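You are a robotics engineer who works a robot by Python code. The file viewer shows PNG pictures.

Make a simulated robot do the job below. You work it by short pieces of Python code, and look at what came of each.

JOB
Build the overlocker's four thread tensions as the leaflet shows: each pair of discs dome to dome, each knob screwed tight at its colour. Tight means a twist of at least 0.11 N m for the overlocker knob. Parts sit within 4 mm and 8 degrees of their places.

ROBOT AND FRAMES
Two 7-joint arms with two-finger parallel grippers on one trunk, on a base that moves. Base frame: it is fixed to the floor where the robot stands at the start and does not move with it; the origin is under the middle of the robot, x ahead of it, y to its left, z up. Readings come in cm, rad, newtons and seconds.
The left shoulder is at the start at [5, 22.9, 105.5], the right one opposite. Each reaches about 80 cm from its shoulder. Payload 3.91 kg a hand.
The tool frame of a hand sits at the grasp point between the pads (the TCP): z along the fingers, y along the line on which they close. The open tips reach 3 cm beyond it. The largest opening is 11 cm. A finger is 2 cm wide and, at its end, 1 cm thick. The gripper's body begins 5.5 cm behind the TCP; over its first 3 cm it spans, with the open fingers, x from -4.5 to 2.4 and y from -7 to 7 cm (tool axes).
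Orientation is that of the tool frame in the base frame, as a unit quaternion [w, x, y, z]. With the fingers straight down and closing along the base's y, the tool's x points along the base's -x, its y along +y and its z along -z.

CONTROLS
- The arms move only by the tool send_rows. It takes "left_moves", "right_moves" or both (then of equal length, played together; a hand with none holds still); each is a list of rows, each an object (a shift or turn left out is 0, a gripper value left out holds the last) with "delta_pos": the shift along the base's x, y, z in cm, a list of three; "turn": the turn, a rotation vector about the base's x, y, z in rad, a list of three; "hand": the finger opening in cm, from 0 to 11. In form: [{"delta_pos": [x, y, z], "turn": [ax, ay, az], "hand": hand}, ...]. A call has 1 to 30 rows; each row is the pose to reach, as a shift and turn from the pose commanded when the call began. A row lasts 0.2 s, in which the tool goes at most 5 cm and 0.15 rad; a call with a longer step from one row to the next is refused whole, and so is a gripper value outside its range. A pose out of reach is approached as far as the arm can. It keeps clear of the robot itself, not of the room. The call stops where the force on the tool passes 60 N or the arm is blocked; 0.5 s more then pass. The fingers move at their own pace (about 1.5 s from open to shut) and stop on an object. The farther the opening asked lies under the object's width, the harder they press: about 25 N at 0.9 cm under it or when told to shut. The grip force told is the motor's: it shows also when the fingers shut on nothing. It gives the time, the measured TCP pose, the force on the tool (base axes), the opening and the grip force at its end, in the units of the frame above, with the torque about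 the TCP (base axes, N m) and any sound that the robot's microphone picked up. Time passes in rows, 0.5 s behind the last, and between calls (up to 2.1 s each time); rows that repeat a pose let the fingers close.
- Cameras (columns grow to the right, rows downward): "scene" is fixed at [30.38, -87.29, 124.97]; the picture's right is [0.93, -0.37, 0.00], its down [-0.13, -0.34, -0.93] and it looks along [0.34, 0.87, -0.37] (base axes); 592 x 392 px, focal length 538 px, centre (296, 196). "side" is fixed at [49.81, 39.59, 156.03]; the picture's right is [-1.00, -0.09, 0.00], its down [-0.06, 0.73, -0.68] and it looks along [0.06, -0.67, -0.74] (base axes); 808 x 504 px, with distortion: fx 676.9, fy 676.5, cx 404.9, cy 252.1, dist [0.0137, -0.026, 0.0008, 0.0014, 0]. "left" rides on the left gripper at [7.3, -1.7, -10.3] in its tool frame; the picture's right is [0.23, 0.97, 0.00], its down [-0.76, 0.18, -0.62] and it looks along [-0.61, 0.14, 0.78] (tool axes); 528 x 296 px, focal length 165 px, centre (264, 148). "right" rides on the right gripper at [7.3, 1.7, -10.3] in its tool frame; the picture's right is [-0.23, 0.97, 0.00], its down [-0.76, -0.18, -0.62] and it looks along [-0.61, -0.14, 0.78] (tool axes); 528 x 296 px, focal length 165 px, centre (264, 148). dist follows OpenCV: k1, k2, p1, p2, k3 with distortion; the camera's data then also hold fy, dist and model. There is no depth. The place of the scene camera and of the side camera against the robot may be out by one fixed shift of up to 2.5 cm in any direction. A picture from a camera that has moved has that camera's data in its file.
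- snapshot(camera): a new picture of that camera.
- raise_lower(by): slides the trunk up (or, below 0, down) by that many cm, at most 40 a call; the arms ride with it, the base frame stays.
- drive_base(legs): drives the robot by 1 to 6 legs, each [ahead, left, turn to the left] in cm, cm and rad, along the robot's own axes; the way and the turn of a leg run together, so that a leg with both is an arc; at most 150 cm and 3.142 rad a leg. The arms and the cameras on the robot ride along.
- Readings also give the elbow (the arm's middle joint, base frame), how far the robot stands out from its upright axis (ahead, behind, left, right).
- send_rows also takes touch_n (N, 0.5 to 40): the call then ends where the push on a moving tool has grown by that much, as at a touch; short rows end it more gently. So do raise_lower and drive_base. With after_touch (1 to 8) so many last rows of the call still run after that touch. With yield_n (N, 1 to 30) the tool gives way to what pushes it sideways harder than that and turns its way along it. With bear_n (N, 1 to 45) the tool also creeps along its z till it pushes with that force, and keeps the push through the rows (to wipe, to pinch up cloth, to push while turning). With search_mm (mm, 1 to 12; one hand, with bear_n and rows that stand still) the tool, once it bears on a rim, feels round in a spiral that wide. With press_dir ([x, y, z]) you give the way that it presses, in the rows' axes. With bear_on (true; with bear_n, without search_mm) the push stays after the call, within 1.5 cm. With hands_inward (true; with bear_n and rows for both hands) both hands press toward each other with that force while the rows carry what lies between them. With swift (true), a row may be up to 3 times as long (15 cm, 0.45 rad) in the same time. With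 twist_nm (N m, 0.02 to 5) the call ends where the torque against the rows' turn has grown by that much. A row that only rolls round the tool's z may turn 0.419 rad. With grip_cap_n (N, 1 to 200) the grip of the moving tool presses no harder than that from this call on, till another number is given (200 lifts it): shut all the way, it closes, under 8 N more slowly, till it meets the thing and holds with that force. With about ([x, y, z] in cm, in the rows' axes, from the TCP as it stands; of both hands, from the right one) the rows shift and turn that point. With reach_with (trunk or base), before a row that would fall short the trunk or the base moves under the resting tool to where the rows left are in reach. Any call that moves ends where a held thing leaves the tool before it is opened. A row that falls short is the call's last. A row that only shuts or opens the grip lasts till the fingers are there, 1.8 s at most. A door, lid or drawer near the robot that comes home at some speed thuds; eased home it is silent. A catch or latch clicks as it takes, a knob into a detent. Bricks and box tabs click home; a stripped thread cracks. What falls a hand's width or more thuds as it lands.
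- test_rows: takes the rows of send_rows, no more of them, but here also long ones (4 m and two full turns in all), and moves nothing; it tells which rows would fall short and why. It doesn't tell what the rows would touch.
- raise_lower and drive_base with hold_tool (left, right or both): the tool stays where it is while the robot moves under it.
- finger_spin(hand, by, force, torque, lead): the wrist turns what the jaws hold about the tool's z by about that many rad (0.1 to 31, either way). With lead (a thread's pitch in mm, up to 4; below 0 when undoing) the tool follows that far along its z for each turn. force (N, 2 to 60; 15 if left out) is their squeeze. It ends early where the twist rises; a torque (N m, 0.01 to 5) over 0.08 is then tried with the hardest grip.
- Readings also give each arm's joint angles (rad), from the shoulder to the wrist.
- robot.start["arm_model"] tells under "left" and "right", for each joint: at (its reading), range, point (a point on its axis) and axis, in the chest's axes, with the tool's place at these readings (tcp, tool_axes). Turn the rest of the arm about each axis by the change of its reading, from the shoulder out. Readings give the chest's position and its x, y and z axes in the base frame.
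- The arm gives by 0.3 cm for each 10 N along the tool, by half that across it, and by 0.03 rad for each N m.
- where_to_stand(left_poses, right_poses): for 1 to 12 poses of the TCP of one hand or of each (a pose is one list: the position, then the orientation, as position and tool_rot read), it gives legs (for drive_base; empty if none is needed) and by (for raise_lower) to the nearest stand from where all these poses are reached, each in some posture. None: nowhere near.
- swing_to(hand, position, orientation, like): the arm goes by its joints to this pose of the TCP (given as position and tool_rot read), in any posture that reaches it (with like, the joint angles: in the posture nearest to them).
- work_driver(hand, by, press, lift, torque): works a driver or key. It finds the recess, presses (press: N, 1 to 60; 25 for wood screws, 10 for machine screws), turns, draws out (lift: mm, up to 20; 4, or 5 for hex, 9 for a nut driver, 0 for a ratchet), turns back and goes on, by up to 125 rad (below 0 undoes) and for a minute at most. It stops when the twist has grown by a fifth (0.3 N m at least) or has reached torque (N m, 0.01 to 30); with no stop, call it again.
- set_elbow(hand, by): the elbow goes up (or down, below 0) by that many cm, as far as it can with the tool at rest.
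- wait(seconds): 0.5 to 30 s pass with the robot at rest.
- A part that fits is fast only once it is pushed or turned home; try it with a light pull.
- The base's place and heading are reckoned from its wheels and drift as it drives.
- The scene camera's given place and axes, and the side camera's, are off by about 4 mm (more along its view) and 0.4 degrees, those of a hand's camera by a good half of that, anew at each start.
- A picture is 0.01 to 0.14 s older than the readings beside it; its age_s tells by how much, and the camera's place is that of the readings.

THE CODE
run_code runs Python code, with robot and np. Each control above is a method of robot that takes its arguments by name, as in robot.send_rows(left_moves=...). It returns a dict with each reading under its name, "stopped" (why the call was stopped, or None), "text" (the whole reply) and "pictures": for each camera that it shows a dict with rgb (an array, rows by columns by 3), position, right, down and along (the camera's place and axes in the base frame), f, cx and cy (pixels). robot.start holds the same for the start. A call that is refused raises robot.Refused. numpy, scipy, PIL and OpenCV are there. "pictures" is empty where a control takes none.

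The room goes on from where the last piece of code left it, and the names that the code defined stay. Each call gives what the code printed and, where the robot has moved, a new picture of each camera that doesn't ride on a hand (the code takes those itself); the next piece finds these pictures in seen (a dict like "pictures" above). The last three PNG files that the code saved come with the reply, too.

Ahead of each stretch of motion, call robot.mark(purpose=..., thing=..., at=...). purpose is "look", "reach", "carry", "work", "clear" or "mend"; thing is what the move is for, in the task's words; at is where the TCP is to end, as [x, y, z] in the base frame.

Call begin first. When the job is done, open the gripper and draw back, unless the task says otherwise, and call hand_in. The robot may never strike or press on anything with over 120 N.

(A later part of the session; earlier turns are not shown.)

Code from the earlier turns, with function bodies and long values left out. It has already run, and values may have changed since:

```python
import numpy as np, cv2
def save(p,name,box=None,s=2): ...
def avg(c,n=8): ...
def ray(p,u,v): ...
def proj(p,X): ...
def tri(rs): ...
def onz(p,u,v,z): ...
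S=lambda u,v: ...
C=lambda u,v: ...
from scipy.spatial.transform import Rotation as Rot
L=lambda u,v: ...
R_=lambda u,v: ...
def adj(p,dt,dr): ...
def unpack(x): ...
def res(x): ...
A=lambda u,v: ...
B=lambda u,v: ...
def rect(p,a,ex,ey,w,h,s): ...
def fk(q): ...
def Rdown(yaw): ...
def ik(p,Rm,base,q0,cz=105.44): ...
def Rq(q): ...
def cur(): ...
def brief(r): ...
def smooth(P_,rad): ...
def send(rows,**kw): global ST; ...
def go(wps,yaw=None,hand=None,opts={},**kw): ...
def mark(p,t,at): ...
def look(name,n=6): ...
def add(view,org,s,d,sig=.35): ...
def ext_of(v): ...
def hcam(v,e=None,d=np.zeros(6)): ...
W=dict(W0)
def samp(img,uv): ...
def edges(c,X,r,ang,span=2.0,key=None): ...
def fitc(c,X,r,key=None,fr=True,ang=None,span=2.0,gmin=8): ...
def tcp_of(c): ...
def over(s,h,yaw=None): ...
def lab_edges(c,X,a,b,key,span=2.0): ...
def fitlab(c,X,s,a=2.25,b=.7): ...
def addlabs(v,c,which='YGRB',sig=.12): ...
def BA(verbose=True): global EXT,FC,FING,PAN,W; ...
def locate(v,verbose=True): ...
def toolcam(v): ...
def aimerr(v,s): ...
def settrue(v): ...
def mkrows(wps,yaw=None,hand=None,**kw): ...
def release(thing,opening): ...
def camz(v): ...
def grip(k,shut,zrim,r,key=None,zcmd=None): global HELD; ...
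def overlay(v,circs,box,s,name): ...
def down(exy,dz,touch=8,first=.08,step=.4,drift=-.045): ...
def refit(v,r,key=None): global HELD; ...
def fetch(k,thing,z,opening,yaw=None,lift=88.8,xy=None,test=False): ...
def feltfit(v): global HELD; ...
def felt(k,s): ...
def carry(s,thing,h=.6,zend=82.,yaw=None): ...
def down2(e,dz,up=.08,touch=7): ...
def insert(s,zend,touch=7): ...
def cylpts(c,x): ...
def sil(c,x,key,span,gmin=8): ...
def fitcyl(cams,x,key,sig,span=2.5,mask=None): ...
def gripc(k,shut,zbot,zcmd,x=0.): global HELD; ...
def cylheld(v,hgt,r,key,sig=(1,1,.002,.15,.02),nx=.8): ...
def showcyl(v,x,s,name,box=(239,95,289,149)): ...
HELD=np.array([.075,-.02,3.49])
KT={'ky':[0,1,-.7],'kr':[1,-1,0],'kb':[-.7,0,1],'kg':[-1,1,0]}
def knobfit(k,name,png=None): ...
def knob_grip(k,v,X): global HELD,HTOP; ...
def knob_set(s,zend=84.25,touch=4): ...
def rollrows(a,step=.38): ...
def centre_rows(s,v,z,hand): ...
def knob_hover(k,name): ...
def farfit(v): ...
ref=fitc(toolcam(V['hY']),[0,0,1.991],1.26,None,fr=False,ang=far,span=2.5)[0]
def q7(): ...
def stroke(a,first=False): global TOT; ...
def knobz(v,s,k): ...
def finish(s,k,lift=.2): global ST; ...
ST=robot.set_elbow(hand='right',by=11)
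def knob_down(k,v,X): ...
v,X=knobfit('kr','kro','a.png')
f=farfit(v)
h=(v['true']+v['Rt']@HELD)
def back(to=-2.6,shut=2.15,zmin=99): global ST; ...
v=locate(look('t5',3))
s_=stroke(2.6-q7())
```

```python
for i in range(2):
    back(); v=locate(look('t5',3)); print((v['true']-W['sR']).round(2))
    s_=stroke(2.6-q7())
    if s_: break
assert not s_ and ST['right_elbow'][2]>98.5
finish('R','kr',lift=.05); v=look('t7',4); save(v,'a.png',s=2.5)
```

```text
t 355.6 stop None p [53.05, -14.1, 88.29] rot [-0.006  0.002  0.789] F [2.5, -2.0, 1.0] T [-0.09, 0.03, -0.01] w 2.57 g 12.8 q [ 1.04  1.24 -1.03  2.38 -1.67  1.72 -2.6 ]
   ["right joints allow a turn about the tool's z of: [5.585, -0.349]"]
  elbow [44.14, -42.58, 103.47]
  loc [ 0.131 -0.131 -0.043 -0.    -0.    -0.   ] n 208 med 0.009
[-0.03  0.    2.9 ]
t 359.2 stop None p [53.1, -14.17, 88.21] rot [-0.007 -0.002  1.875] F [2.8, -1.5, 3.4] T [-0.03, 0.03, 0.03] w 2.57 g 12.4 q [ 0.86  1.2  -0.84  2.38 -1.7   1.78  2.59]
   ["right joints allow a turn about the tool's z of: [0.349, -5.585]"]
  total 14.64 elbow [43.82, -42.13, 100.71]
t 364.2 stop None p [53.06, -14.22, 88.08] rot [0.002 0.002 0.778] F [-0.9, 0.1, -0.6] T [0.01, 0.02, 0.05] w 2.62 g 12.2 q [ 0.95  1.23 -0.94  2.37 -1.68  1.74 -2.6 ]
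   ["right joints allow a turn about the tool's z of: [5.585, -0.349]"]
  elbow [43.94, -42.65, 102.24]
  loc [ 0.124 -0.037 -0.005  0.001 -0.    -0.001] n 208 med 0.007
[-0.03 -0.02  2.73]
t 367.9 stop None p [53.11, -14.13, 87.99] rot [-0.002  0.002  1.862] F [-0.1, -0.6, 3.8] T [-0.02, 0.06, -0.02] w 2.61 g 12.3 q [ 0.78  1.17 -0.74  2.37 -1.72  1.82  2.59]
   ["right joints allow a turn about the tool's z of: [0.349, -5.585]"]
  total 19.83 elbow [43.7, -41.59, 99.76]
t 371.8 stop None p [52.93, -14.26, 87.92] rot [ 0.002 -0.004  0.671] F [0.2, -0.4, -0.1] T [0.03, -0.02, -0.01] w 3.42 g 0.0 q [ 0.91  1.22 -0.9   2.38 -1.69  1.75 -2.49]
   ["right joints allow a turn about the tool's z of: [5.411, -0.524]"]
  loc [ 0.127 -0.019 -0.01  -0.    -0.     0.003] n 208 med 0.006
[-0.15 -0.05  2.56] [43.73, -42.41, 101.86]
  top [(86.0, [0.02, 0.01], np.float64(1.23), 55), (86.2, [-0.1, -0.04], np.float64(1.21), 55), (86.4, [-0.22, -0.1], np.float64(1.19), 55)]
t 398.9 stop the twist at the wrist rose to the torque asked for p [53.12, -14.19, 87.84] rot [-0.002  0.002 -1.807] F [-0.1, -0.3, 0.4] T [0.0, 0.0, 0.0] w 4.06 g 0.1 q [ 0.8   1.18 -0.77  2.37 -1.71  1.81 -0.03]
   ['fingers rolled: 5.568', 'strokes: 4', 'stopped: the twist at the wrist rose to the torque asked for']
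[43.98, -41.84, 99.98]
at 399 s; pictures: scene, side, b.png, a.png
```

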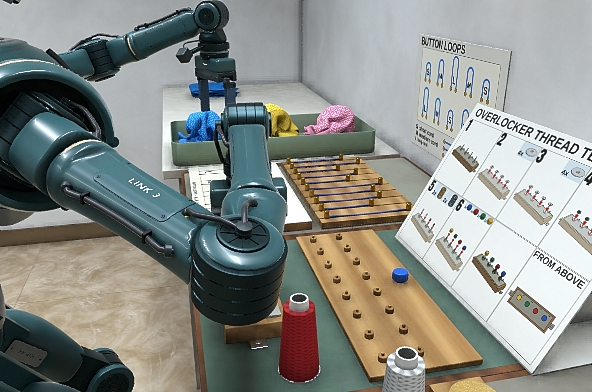

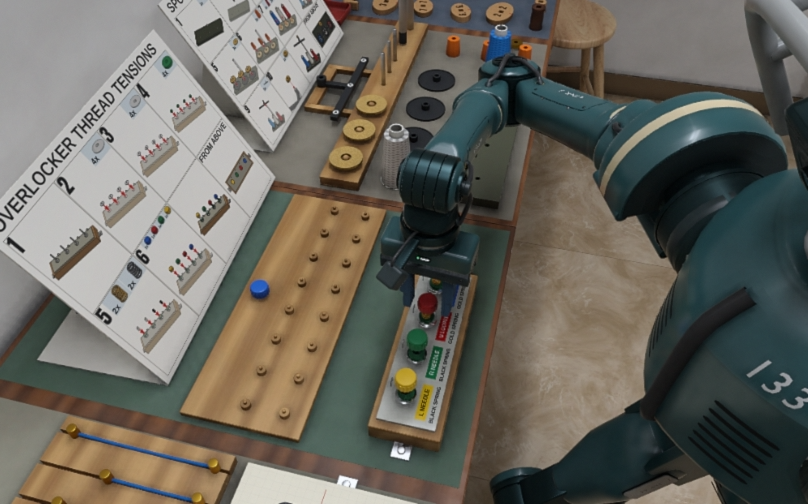

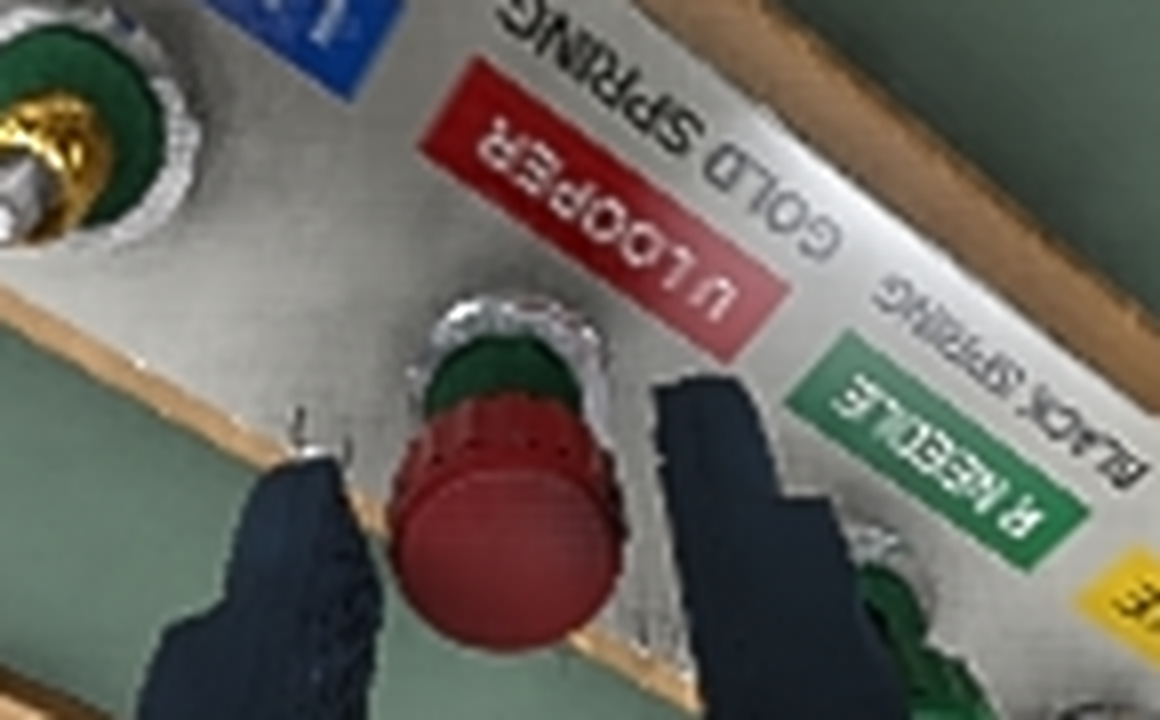

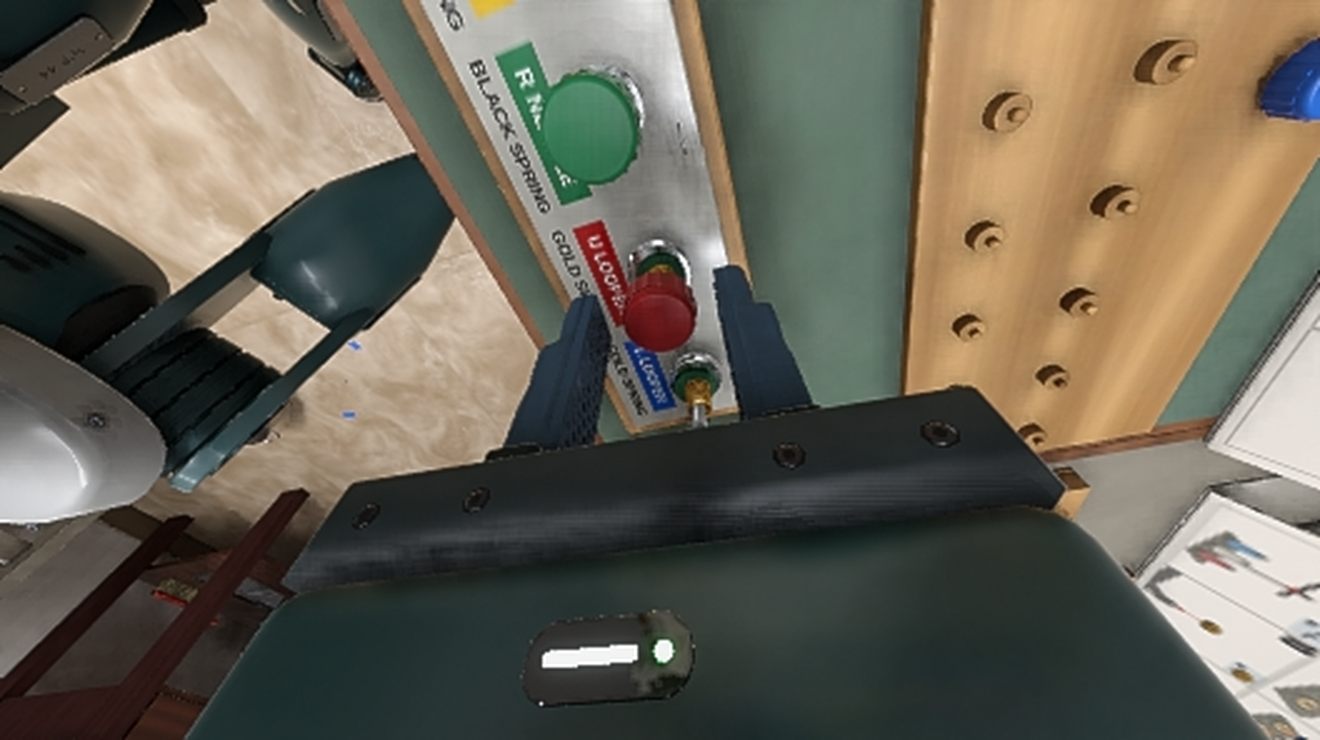

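```python
mark('reach','blue knob',[*W['kb'][:2],82.45])
ST=robot.set_elbow(hand='right',by=13); brief(ST); print(ST['right_elbow'])
assert ST['right_elbow'][2]>106
knob_hover('kb','blue knob'); v,X=knobfit('kb','kbh','b.png')
```

```text
t 401.1 stop None p [53.12, -14.19, 87.84] rot [-0.002  0.002 -1.807] F [-0.2, -0.4, -0.1] T [-0.02, -0.02, -0.01] w 4.06 g 0.2 q [ 1.3   1.28 -1.32  2.37 -1.63  1.62 -0.  ]
[44.25, -42.99, 105.51]
Traceback (most recent call last):
  File "code72", line 4, in <module>
    assert ST['right_elbow'][2]>106
           ^^^^^^^^^^^^^^^^^^^^^^^^
AssertionError
at 401 s; pictures: scene, side
```

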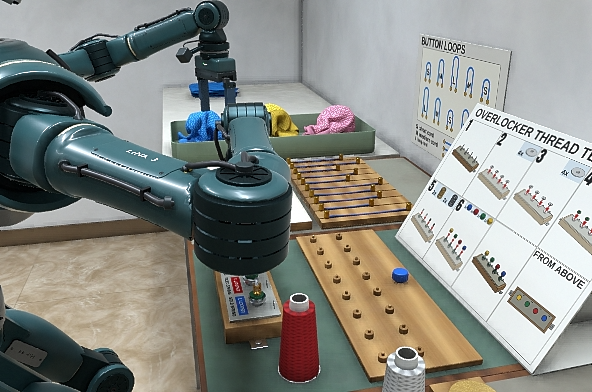

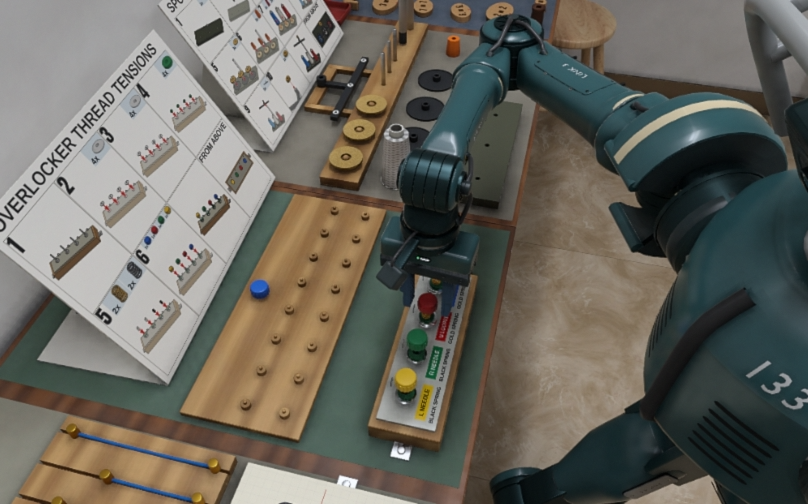

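```python
knob_hover('kb','blue knob'); v,X=knobfit('kb','kbh','b.png')
```

```text
16 1.6514072767573684 every row is in reach
t 404.8 stop None p [77.68, -18.91, 84.69] rot [ 0.     0.004 -0.152] F [-1.4, 0.9, -0.5] T [-0.01, -0.01, -0.02] w 3.75 g 0.1 q [ 1.34  0.9  -1.35  1.28 -1.72  1.58 -2.38]
   ["right joints allow a turn about the tool's z of: [5.411, -0.524]"]
[51.91, -34.34, 104.05]
  knob [ 77.58 -19.    80.5 ] 1.29 0.014 66 tool [ 0.066 -0.101  4.13 ] z 84.63
at 405 s; pictures: scene, side, b.png
```

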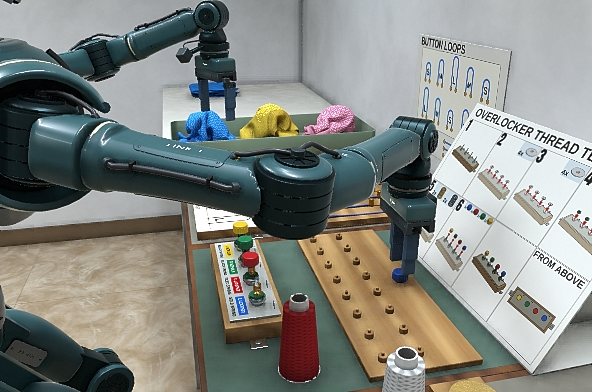

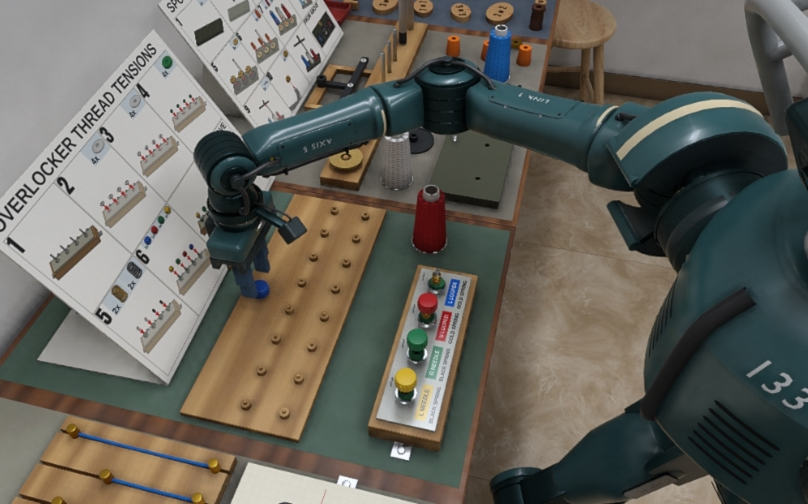

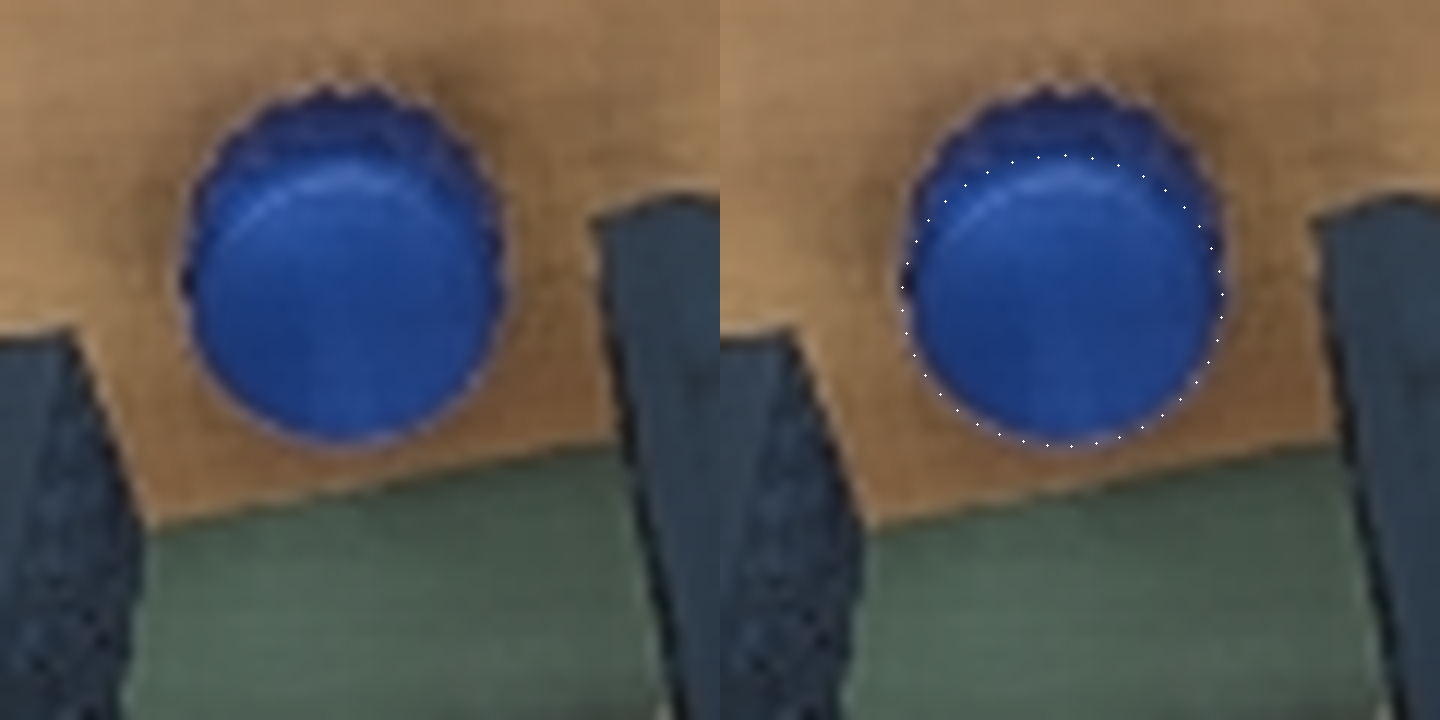

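```python
knob_down('kb',v,X); v,X=knobfit('kb','kbo','a.png')
knob_grip('kb',v,X)
v=carry('B','blue knob',h=.45,zend=84.75); f=farfit(v); print(f); HELD[0]=(HTOP[0]+f[0][0])/2; print(HELD,aimerr(v,'B'),ST['right_elbow'])
overlay(v,[(toolcam(v),f[0],1.26,(255,255,255)),(v['cam'],W['sB'],.25,(0,255,255))],(234,90,294,150),12,'b.png')
```

```text
t 405.9 stop None p [77.66, -19.13, 82.63] rot [ 0.     0.006 -0.156] F [0.1, 0.7, 0.1] T [-0.03, 0.02, 0.0] w 3.75 g 0.1 q [ 1.3   0.9  -1.36  1.27 -1.73  1.53 -2.38]
   ["right joints allow a turn about the tool's z of: [5.411, -0.524]"]
  knob [ 77.66 -19.1   80.5 ] 1.3 0.019 71 tool [-0.004  0.032  2.025] z 82.52
t 406.9 stop None p [77.64, -19.11, 82.62] rot [ 0.     0.006 -0.154] F [-0.4, 0.3, 0.5] T [-0.01, -0.01, 0.0] w 2.59 g 22.8 q [ 1.3   0.9  -1.36  1.27 -1.73  1.53 -2.38]
   ["right joints allow a turn about the tool's z of: [5.411, -0.524]"]
  top in tool [-0.036 -0.021  2.009] 1.29 0.023 60
t 409.6 stop None p [52.11, -20.18, 89.36] rot [ 0.     0.006 -0.154] F [-0.2, 0.7, 0.3] T [0.0, -0.02, 0.01] w 2.59 g 22.7 q [ 1.26  1.53 -1.25  2.4  -1.57  1.59 -1.86]
   ["right joints allow a turn about the tool's z of: [4.887, -1.047]"]
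  loc [ 0.136  0.019 -0.048 -0.002 -0.     0.   ] n 208 med 0.006
(array([-0.0295996 , -0.03377589,  2.00875   ]), 1.26, np.float64(0.010772421854210346), np.int64(40))
[-0.03302884 -0.015       3.65875   ] [ 0.03324754  0.02942113 -0.30330568] [37.3, -46.42, 107.81]
at 410 s; pictures: scene, side, a.png, b.png
```

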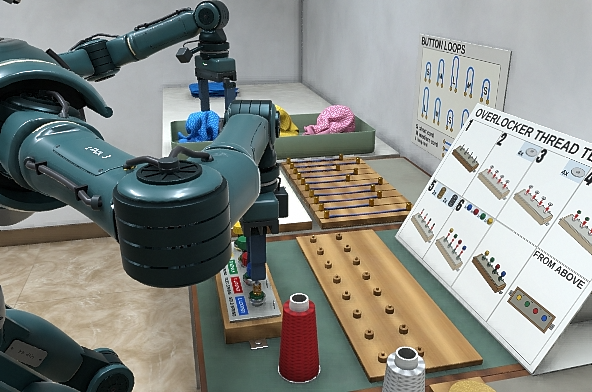

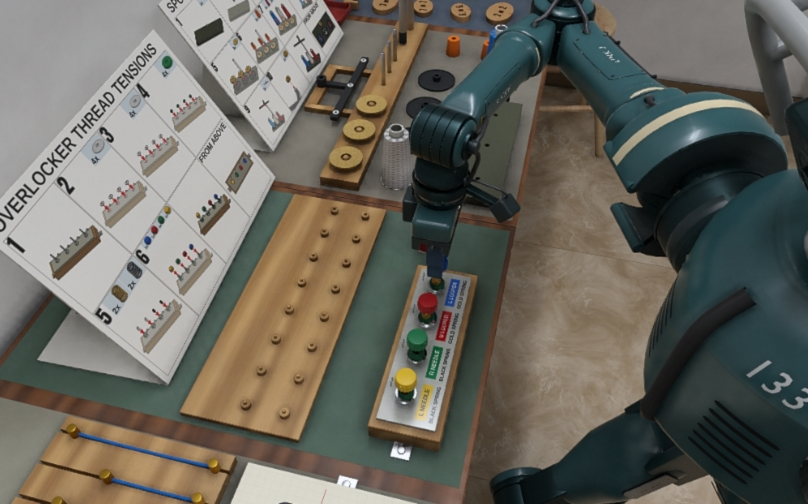

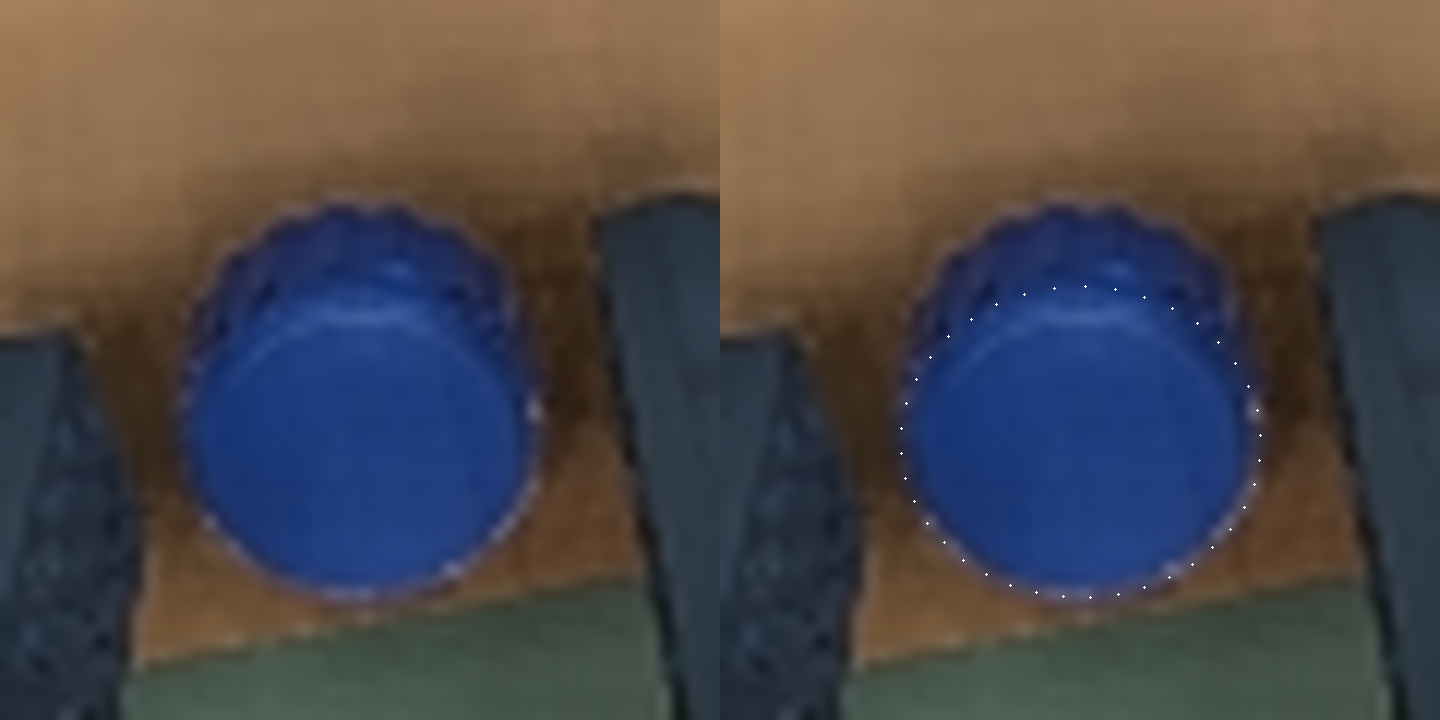

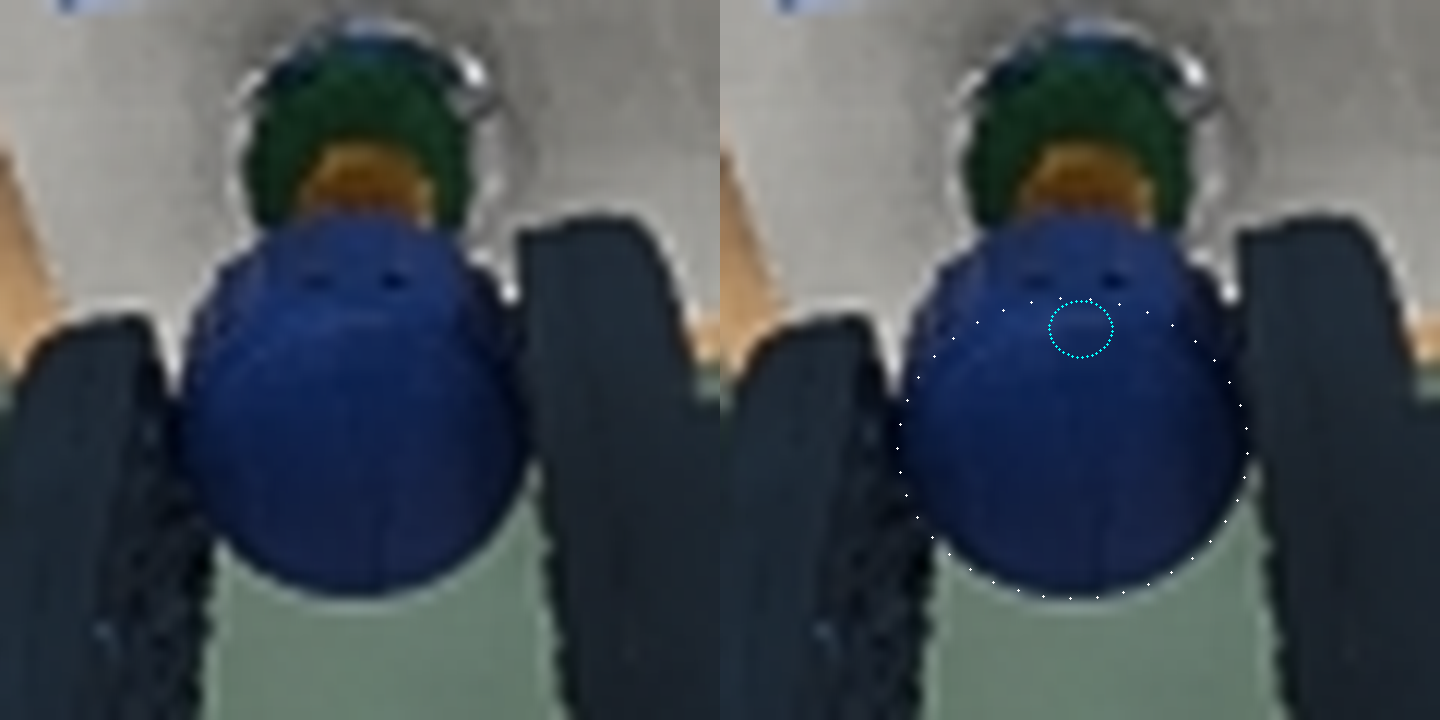

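```python
v=knob_set('B',zend=84.5); save(v,'b.png',(215,60,360,150),8)
h=(v['true']+v['Rt']@HELD); assert 84.6<h[2]<84.9
TOT=0; mark('work','blue knob',v['true']-[0,0,.35])
s_=stroke(2.6-q7(),True); assert not s_
for i in range(3):
    back(); v=locate(look('t5',3)); print((v['true']-W['sB']).round(2))
    s_=stroke(2.6-q7())
    if s_: break
```

```text
loc [ 0.006 -0.002 -0.01  -0.002 -0.     0.   ] n 208 med 0.006
  aim [ 0.028  0.03  -0.293]
t 411.9 stop stopped in row 7 (right hand): the force on the tool changed by as much as was asked; the commanded pose now lies on the row's line, as far along as the tool got p [52.36, -20.03, 88.46] rot [ 0.     0.006 -0.156] F [0.0, -0.5, -0.3] T [-0.01, 0.03, -0.02] w 2.58 g 23.1 q [ 1.24  1.52 -1.27  2.4  -1.6   1.57 -1.86]
   ["right joints allow a turn about the tool's z of: [4.712, -1.047]", "stopped in row 7 (right hand): the force on the tool changed by as much as was asked; the commanded pose now lies on the row's line, as far along as the tool got"]
  loc [-0.063 -0.104 -0.136 -0.003  0.     0.001] n 208 med 0.006
  knob bottom at [ 0.016 -0.006] z 84.67 tcp [ 52.3  -20.13  88.32]
t 415.1 stop None p [52.1, -20.08, 88.31] rot [-0.002  0.002  1.67 ] F [-0.9, -4.1, 4.7] T [0.0, 0.03, 0.01] w 2.58 g 22.5 q [ 1.08  1.52 -1.1   2.41 -1.61  1.57  2.6 ]
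   ["right joints allow a turn about the tool's z of: [0.349, -5.585]"]
  total 4.46 elbow [37.66, -46.1, 107.22]
t 420.0 stop None p [52.13, -20.12, 88.27] rot [ 0.    -0.004  0.593] F [0.4, 0.6, -0.8] T [0.01, -0.03, 0.02] w 2.62 g 11.8 q [ 0.93  1.52 -0.96  2.41 -1.61  1.57 -2.61]
   ["right joints allow a turn about the tool's z of: [5.585, -0.349]"]
  elbow [37.33, -46.43, 107.38]
  loc [ 0.117 -0.037 -0.051 -0.002 -0.    -0.002] n 201 med 0.006
[-0.04  0.    2.87]
t 423.6 stop None p [52.1, -20.09, 88.27] rot [ 0.005 -0.002  1.666] F [0.1, -0.6, 2.1] T [-0.01, 0.04, 0.04] w 2.6 g 12.4 q [ 0.8   1.52 -0.83  2.41 -1.61  1.58  2.6 ]
   ["right joints allow a turn about the tool's z of: [0.349, -5.585]"]
  total 9.67 elbow [37.23, -46.01, 106.8]
t 428.2 stop None p [52.18, -20.12, 88.35] rot [0.002 0.004 0.58 ] F [0.3, -0.2, 0.1] T [0.03, 0.02, -0.01] w 2.61 g 12.2 q [ 0.72  1.51 -0.74  2.4  -1.61  1.59 -2.6 ]
   ["right joints allow a turn about the tool's z of: [5.585, -0.349]"]
  elbow [37.29, -46.44, 106.87]
  loc [ 0.09  -0.04  -0.135 -0.003 -0.     0.001] n 204 med 0.008
[-0.02 -0.    2.87]
t 431.8 stop None p [52.22, -20.19, 88.21] rot [ 0.002 -0.002  1.668] F [1.1, -0.1, 3.1] T [0.02, 0.05, 0.01] w 2.61 g 12.0 q [ 0.64  1.51 -0.66  2.41 -1.62  1.59  2.6 ]
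   ["right joints allow a turn about the tool's z of: [0.349, -5.585]"]
  total 14.87 elbow [37.35, -46.25, 106.78]
t 436.2 stop None p [52.24, -20.2, 88.24] rot [-0.008  0.002  0.584] F [-0.1, 1.0, 0.3] T [-0.05, 0.0, 0.0] w 2.59 g 11.6 q [ 0.6   1.5  -0.62  2.41 -1.63  1.61 -2.6 ]
   ["right joints allow a turn about the tool's z of: [5.585, -0.349]"]
  elbow [37.24, -46.32, 105.94]
  loc [-0.007  0.044 -0.069 -0.    -0.    -0.001] n 202 med 0.007
[-0.06  0.    2.82]
t 439.9 stop None p [52.22, -20.2, 88.16] rot [ 0.    -0.002  1.663] F [0.3, 0.0, 2.3] T [-0.03, 0.02, 0.02] w 2.59 g 11.8 q [ 0.53  1.5  -0.55  2.41 -1.63  1.6   2.6 ]
   ["right joints allow a turn about the tool's z of: [0.349, -5.585]"]
  total 20.07 elbow [37.38, -46.16, 106.37]
at 440 s; pictures: scene, side, b.png
```

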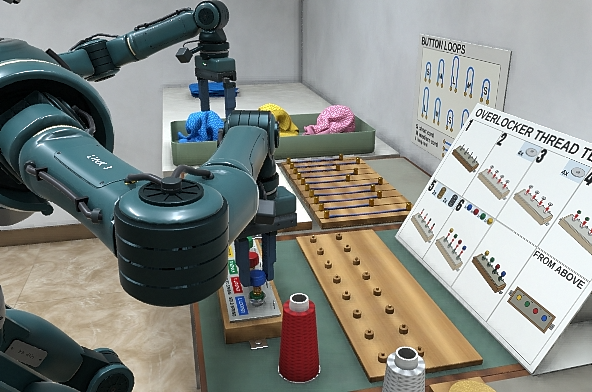

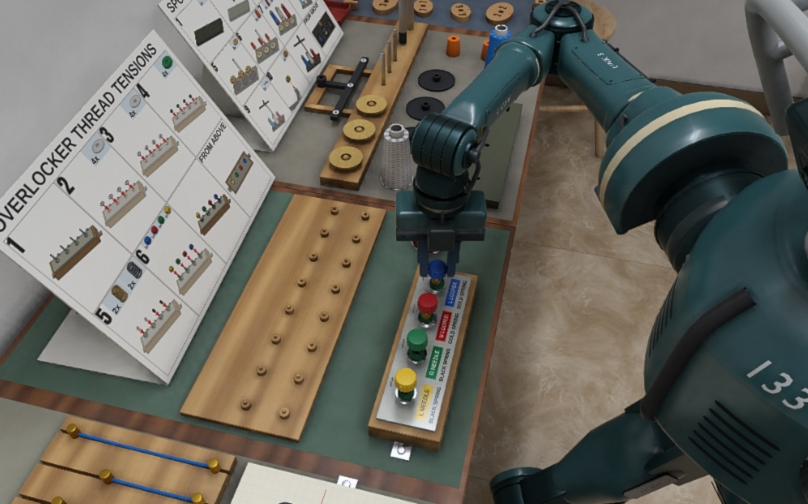

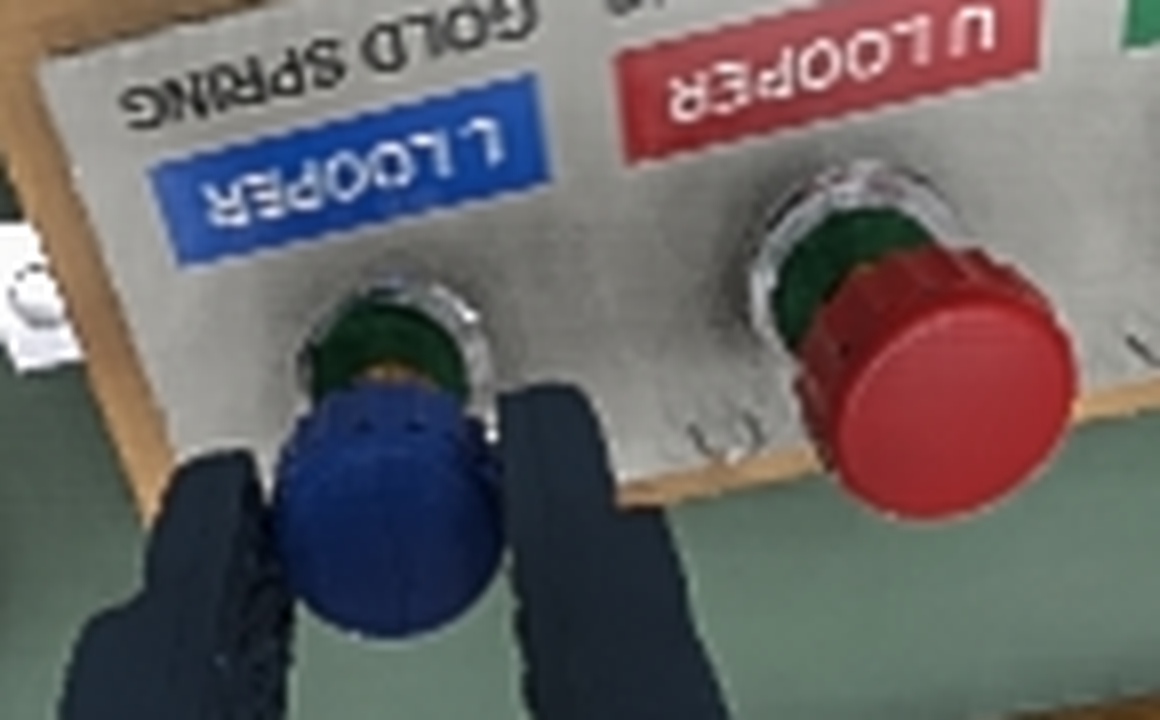

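```python
finish('B','kb',lift=0.); v=look('t7',4); save(v,'a.png',s=2.5)
```

```text
t 443.6 stop None p [52.2, -20.15, 88.08] rot [ 0.    -0.004  0.491] F [-0.3, 0.8, -0.5] T [-0.01, 0.01, -0.02] w 3.4 g 0.1 q [ 0.52  1.5  -0.54  2.41 -1.63  1.6  -2.51]
   ["right joints allow a turn about the tool's z of: [5.411, -0.349]"]
  loc [ 0.016 -0.072 -0.112 -0.001 -0.    -0.003] n 208 med 0.007
[-0.07 -0.06  2.62] [37.37, -46.52, 106.37]
  top [(86.0, [-0.06, -0.04], np.float64(1.2), 67), (86.2, [-0.18, -0.07], np.float64(1.18), 67), (86.4, [-0.17, -0.06], np.float64(1.28), 57)]
t 467.2 stop the twist at the wrist rose to the torque asked for p [52.22, -20.04, 87.98] rot [-0.007 -0.007 -2.181] F [0.6, 0.1, 0.2] T [-0.01, 0.04, 0.0] w 4.09 g 0.1 q [ 0.47  1.47 -0.48  2.41 -1.64  1.63  0.17]
   ['fingers rolled: 5.131', 'strokes: 4', 'stopped: the twist at the wrist rose to the torque asked for']
[37.62, -46.21, 105.37]
at 467 s; pictures: scene, side, b.png, a.png
```

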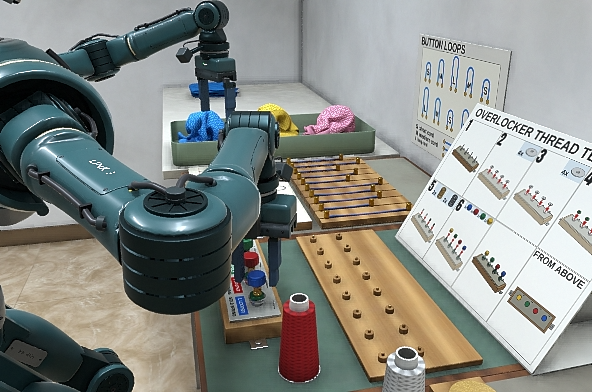

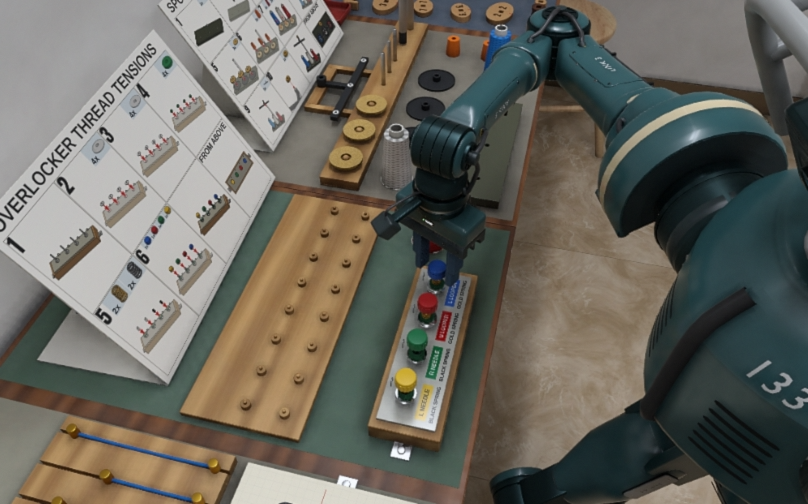

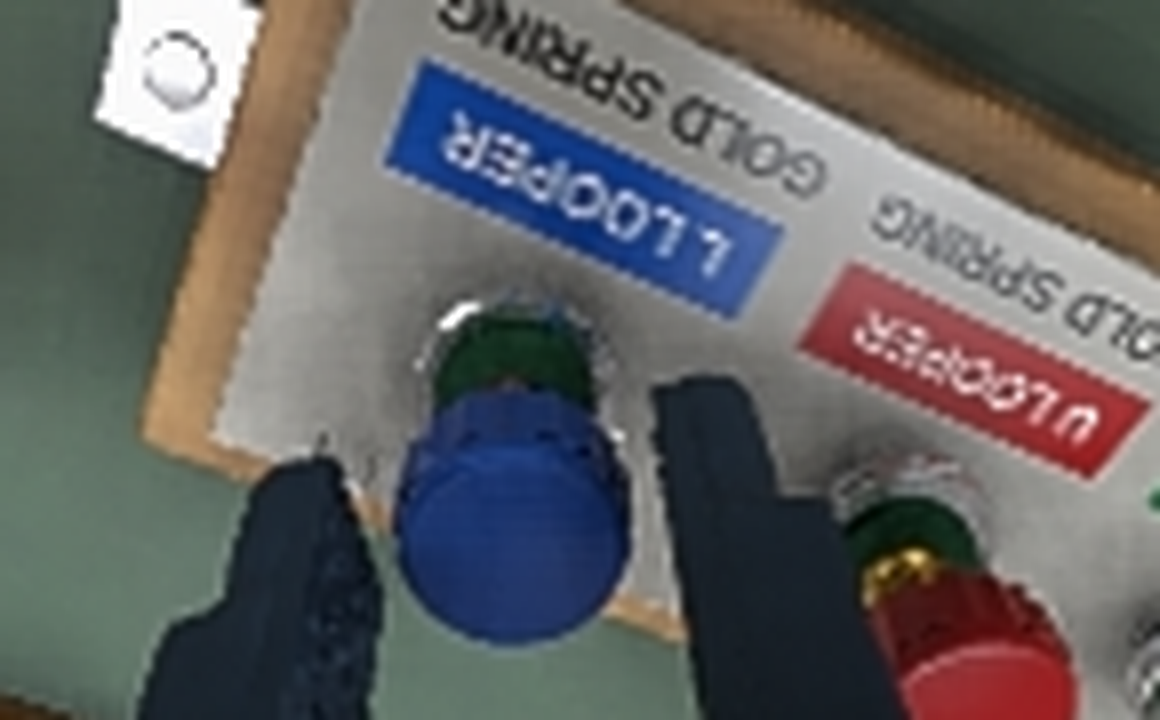

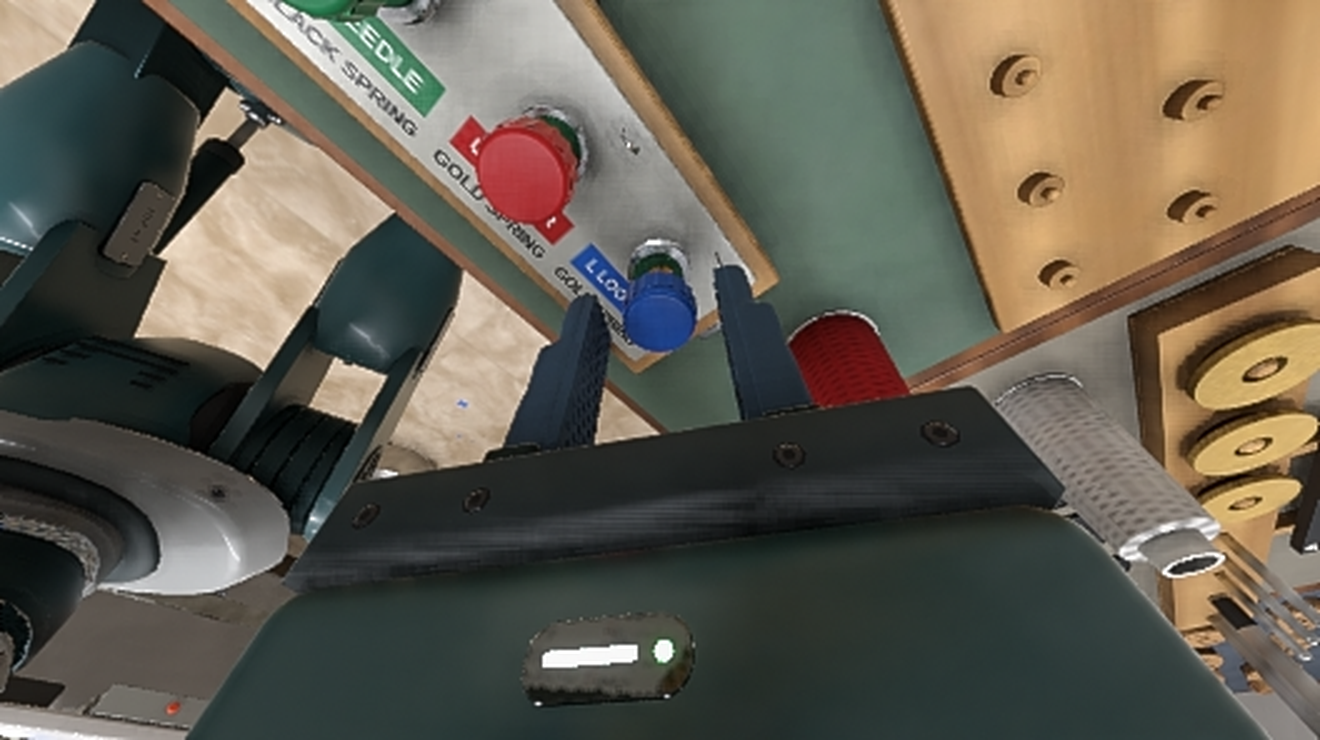

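```python
p,R0=cur(); yaw0=Rot.from_matrix(R0@np.diag([-1.,1,-1])).as_rotvec()[2]
tg=p+[2,1,14]; rows=mkrows([p+[0,0,6],tg],yaw=yaw0,hand=8,acc=1.0,rad=3,hand_from=.3)
for r in rows: r['turn']=[0.,0.,0.]
print(robot.test_rows(right_moves=rows)['text'])
mark('clear','blue knob',tg); send(rows); print(ST['right_elbow'])
sdF=dict(FC['side'],rgb=avg('side',6)['rgb']); scF=dict(FC['scene'],rgb=avg('scene',6)['rgb']); v=look('end',6)
for s,k in zip('YGRB',['ky','kg','kr','kb']):
    for nm,c in(('side',sdF),('scene',scF)):
        try:
            X,r_,e,n=fitc(c,[*W['s'+s][:2],86.05],1.24,KT[k],span=2); o_,d_=ray(c,*proj(c,X)[0]); t=((W['s'+s][:2]-o_[:2])@d_[:2])/(d_[:2]@d_[:2]); Q=o_+t*d_; print(s,nm,'top z',Q[2].round(2),'off',(Q-W['s'+s])[:2].round(2),round(r_,2),n)
        except Exception as ex: print(s,nm,'hidden')
save(sdF,'a.png',(370,240,490,430),7); save(scF,'b.png',(205,205,325,385),7); save(v,'c.png',(130,0,400,170),5)
```

```text
every row is in reach
t 469.1 stop None p [54.14, -19.16, 101.99] rot [-0.005 -0.005 -2.181] F [0.0, 0.1, 0.4] T [0.0, 0.0, -0.02] w 7.97 g 0.0 q [ 1.33  1.31 -0.8   2.24 -1.27  2.03  0.26]
   ["right joints allow a turn about the tool's z of: [2.793, -3.142]"]
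[43.45, -43.76, 107.22]
Y side top z 85.93 off [-0.01 -0.  ] 1.22 72
Y scene hidden
G side top z 85.82 off [-0.02 -0.  ] 1.24 48
G scene hidden
R side top z 85.92 off [-0.03 -0.  ] 1.23 69
R scene top z 83.03 off [ 9.27 -4.13] 11.78 3
B side top z 85.97 off [-0.01 -0.  ] 1.24 72
B scene top z 85.91 off [-0.05  0.02] 1.15 69
at 469 s; pictures: scene, side, a.png, b.png, c.png
```

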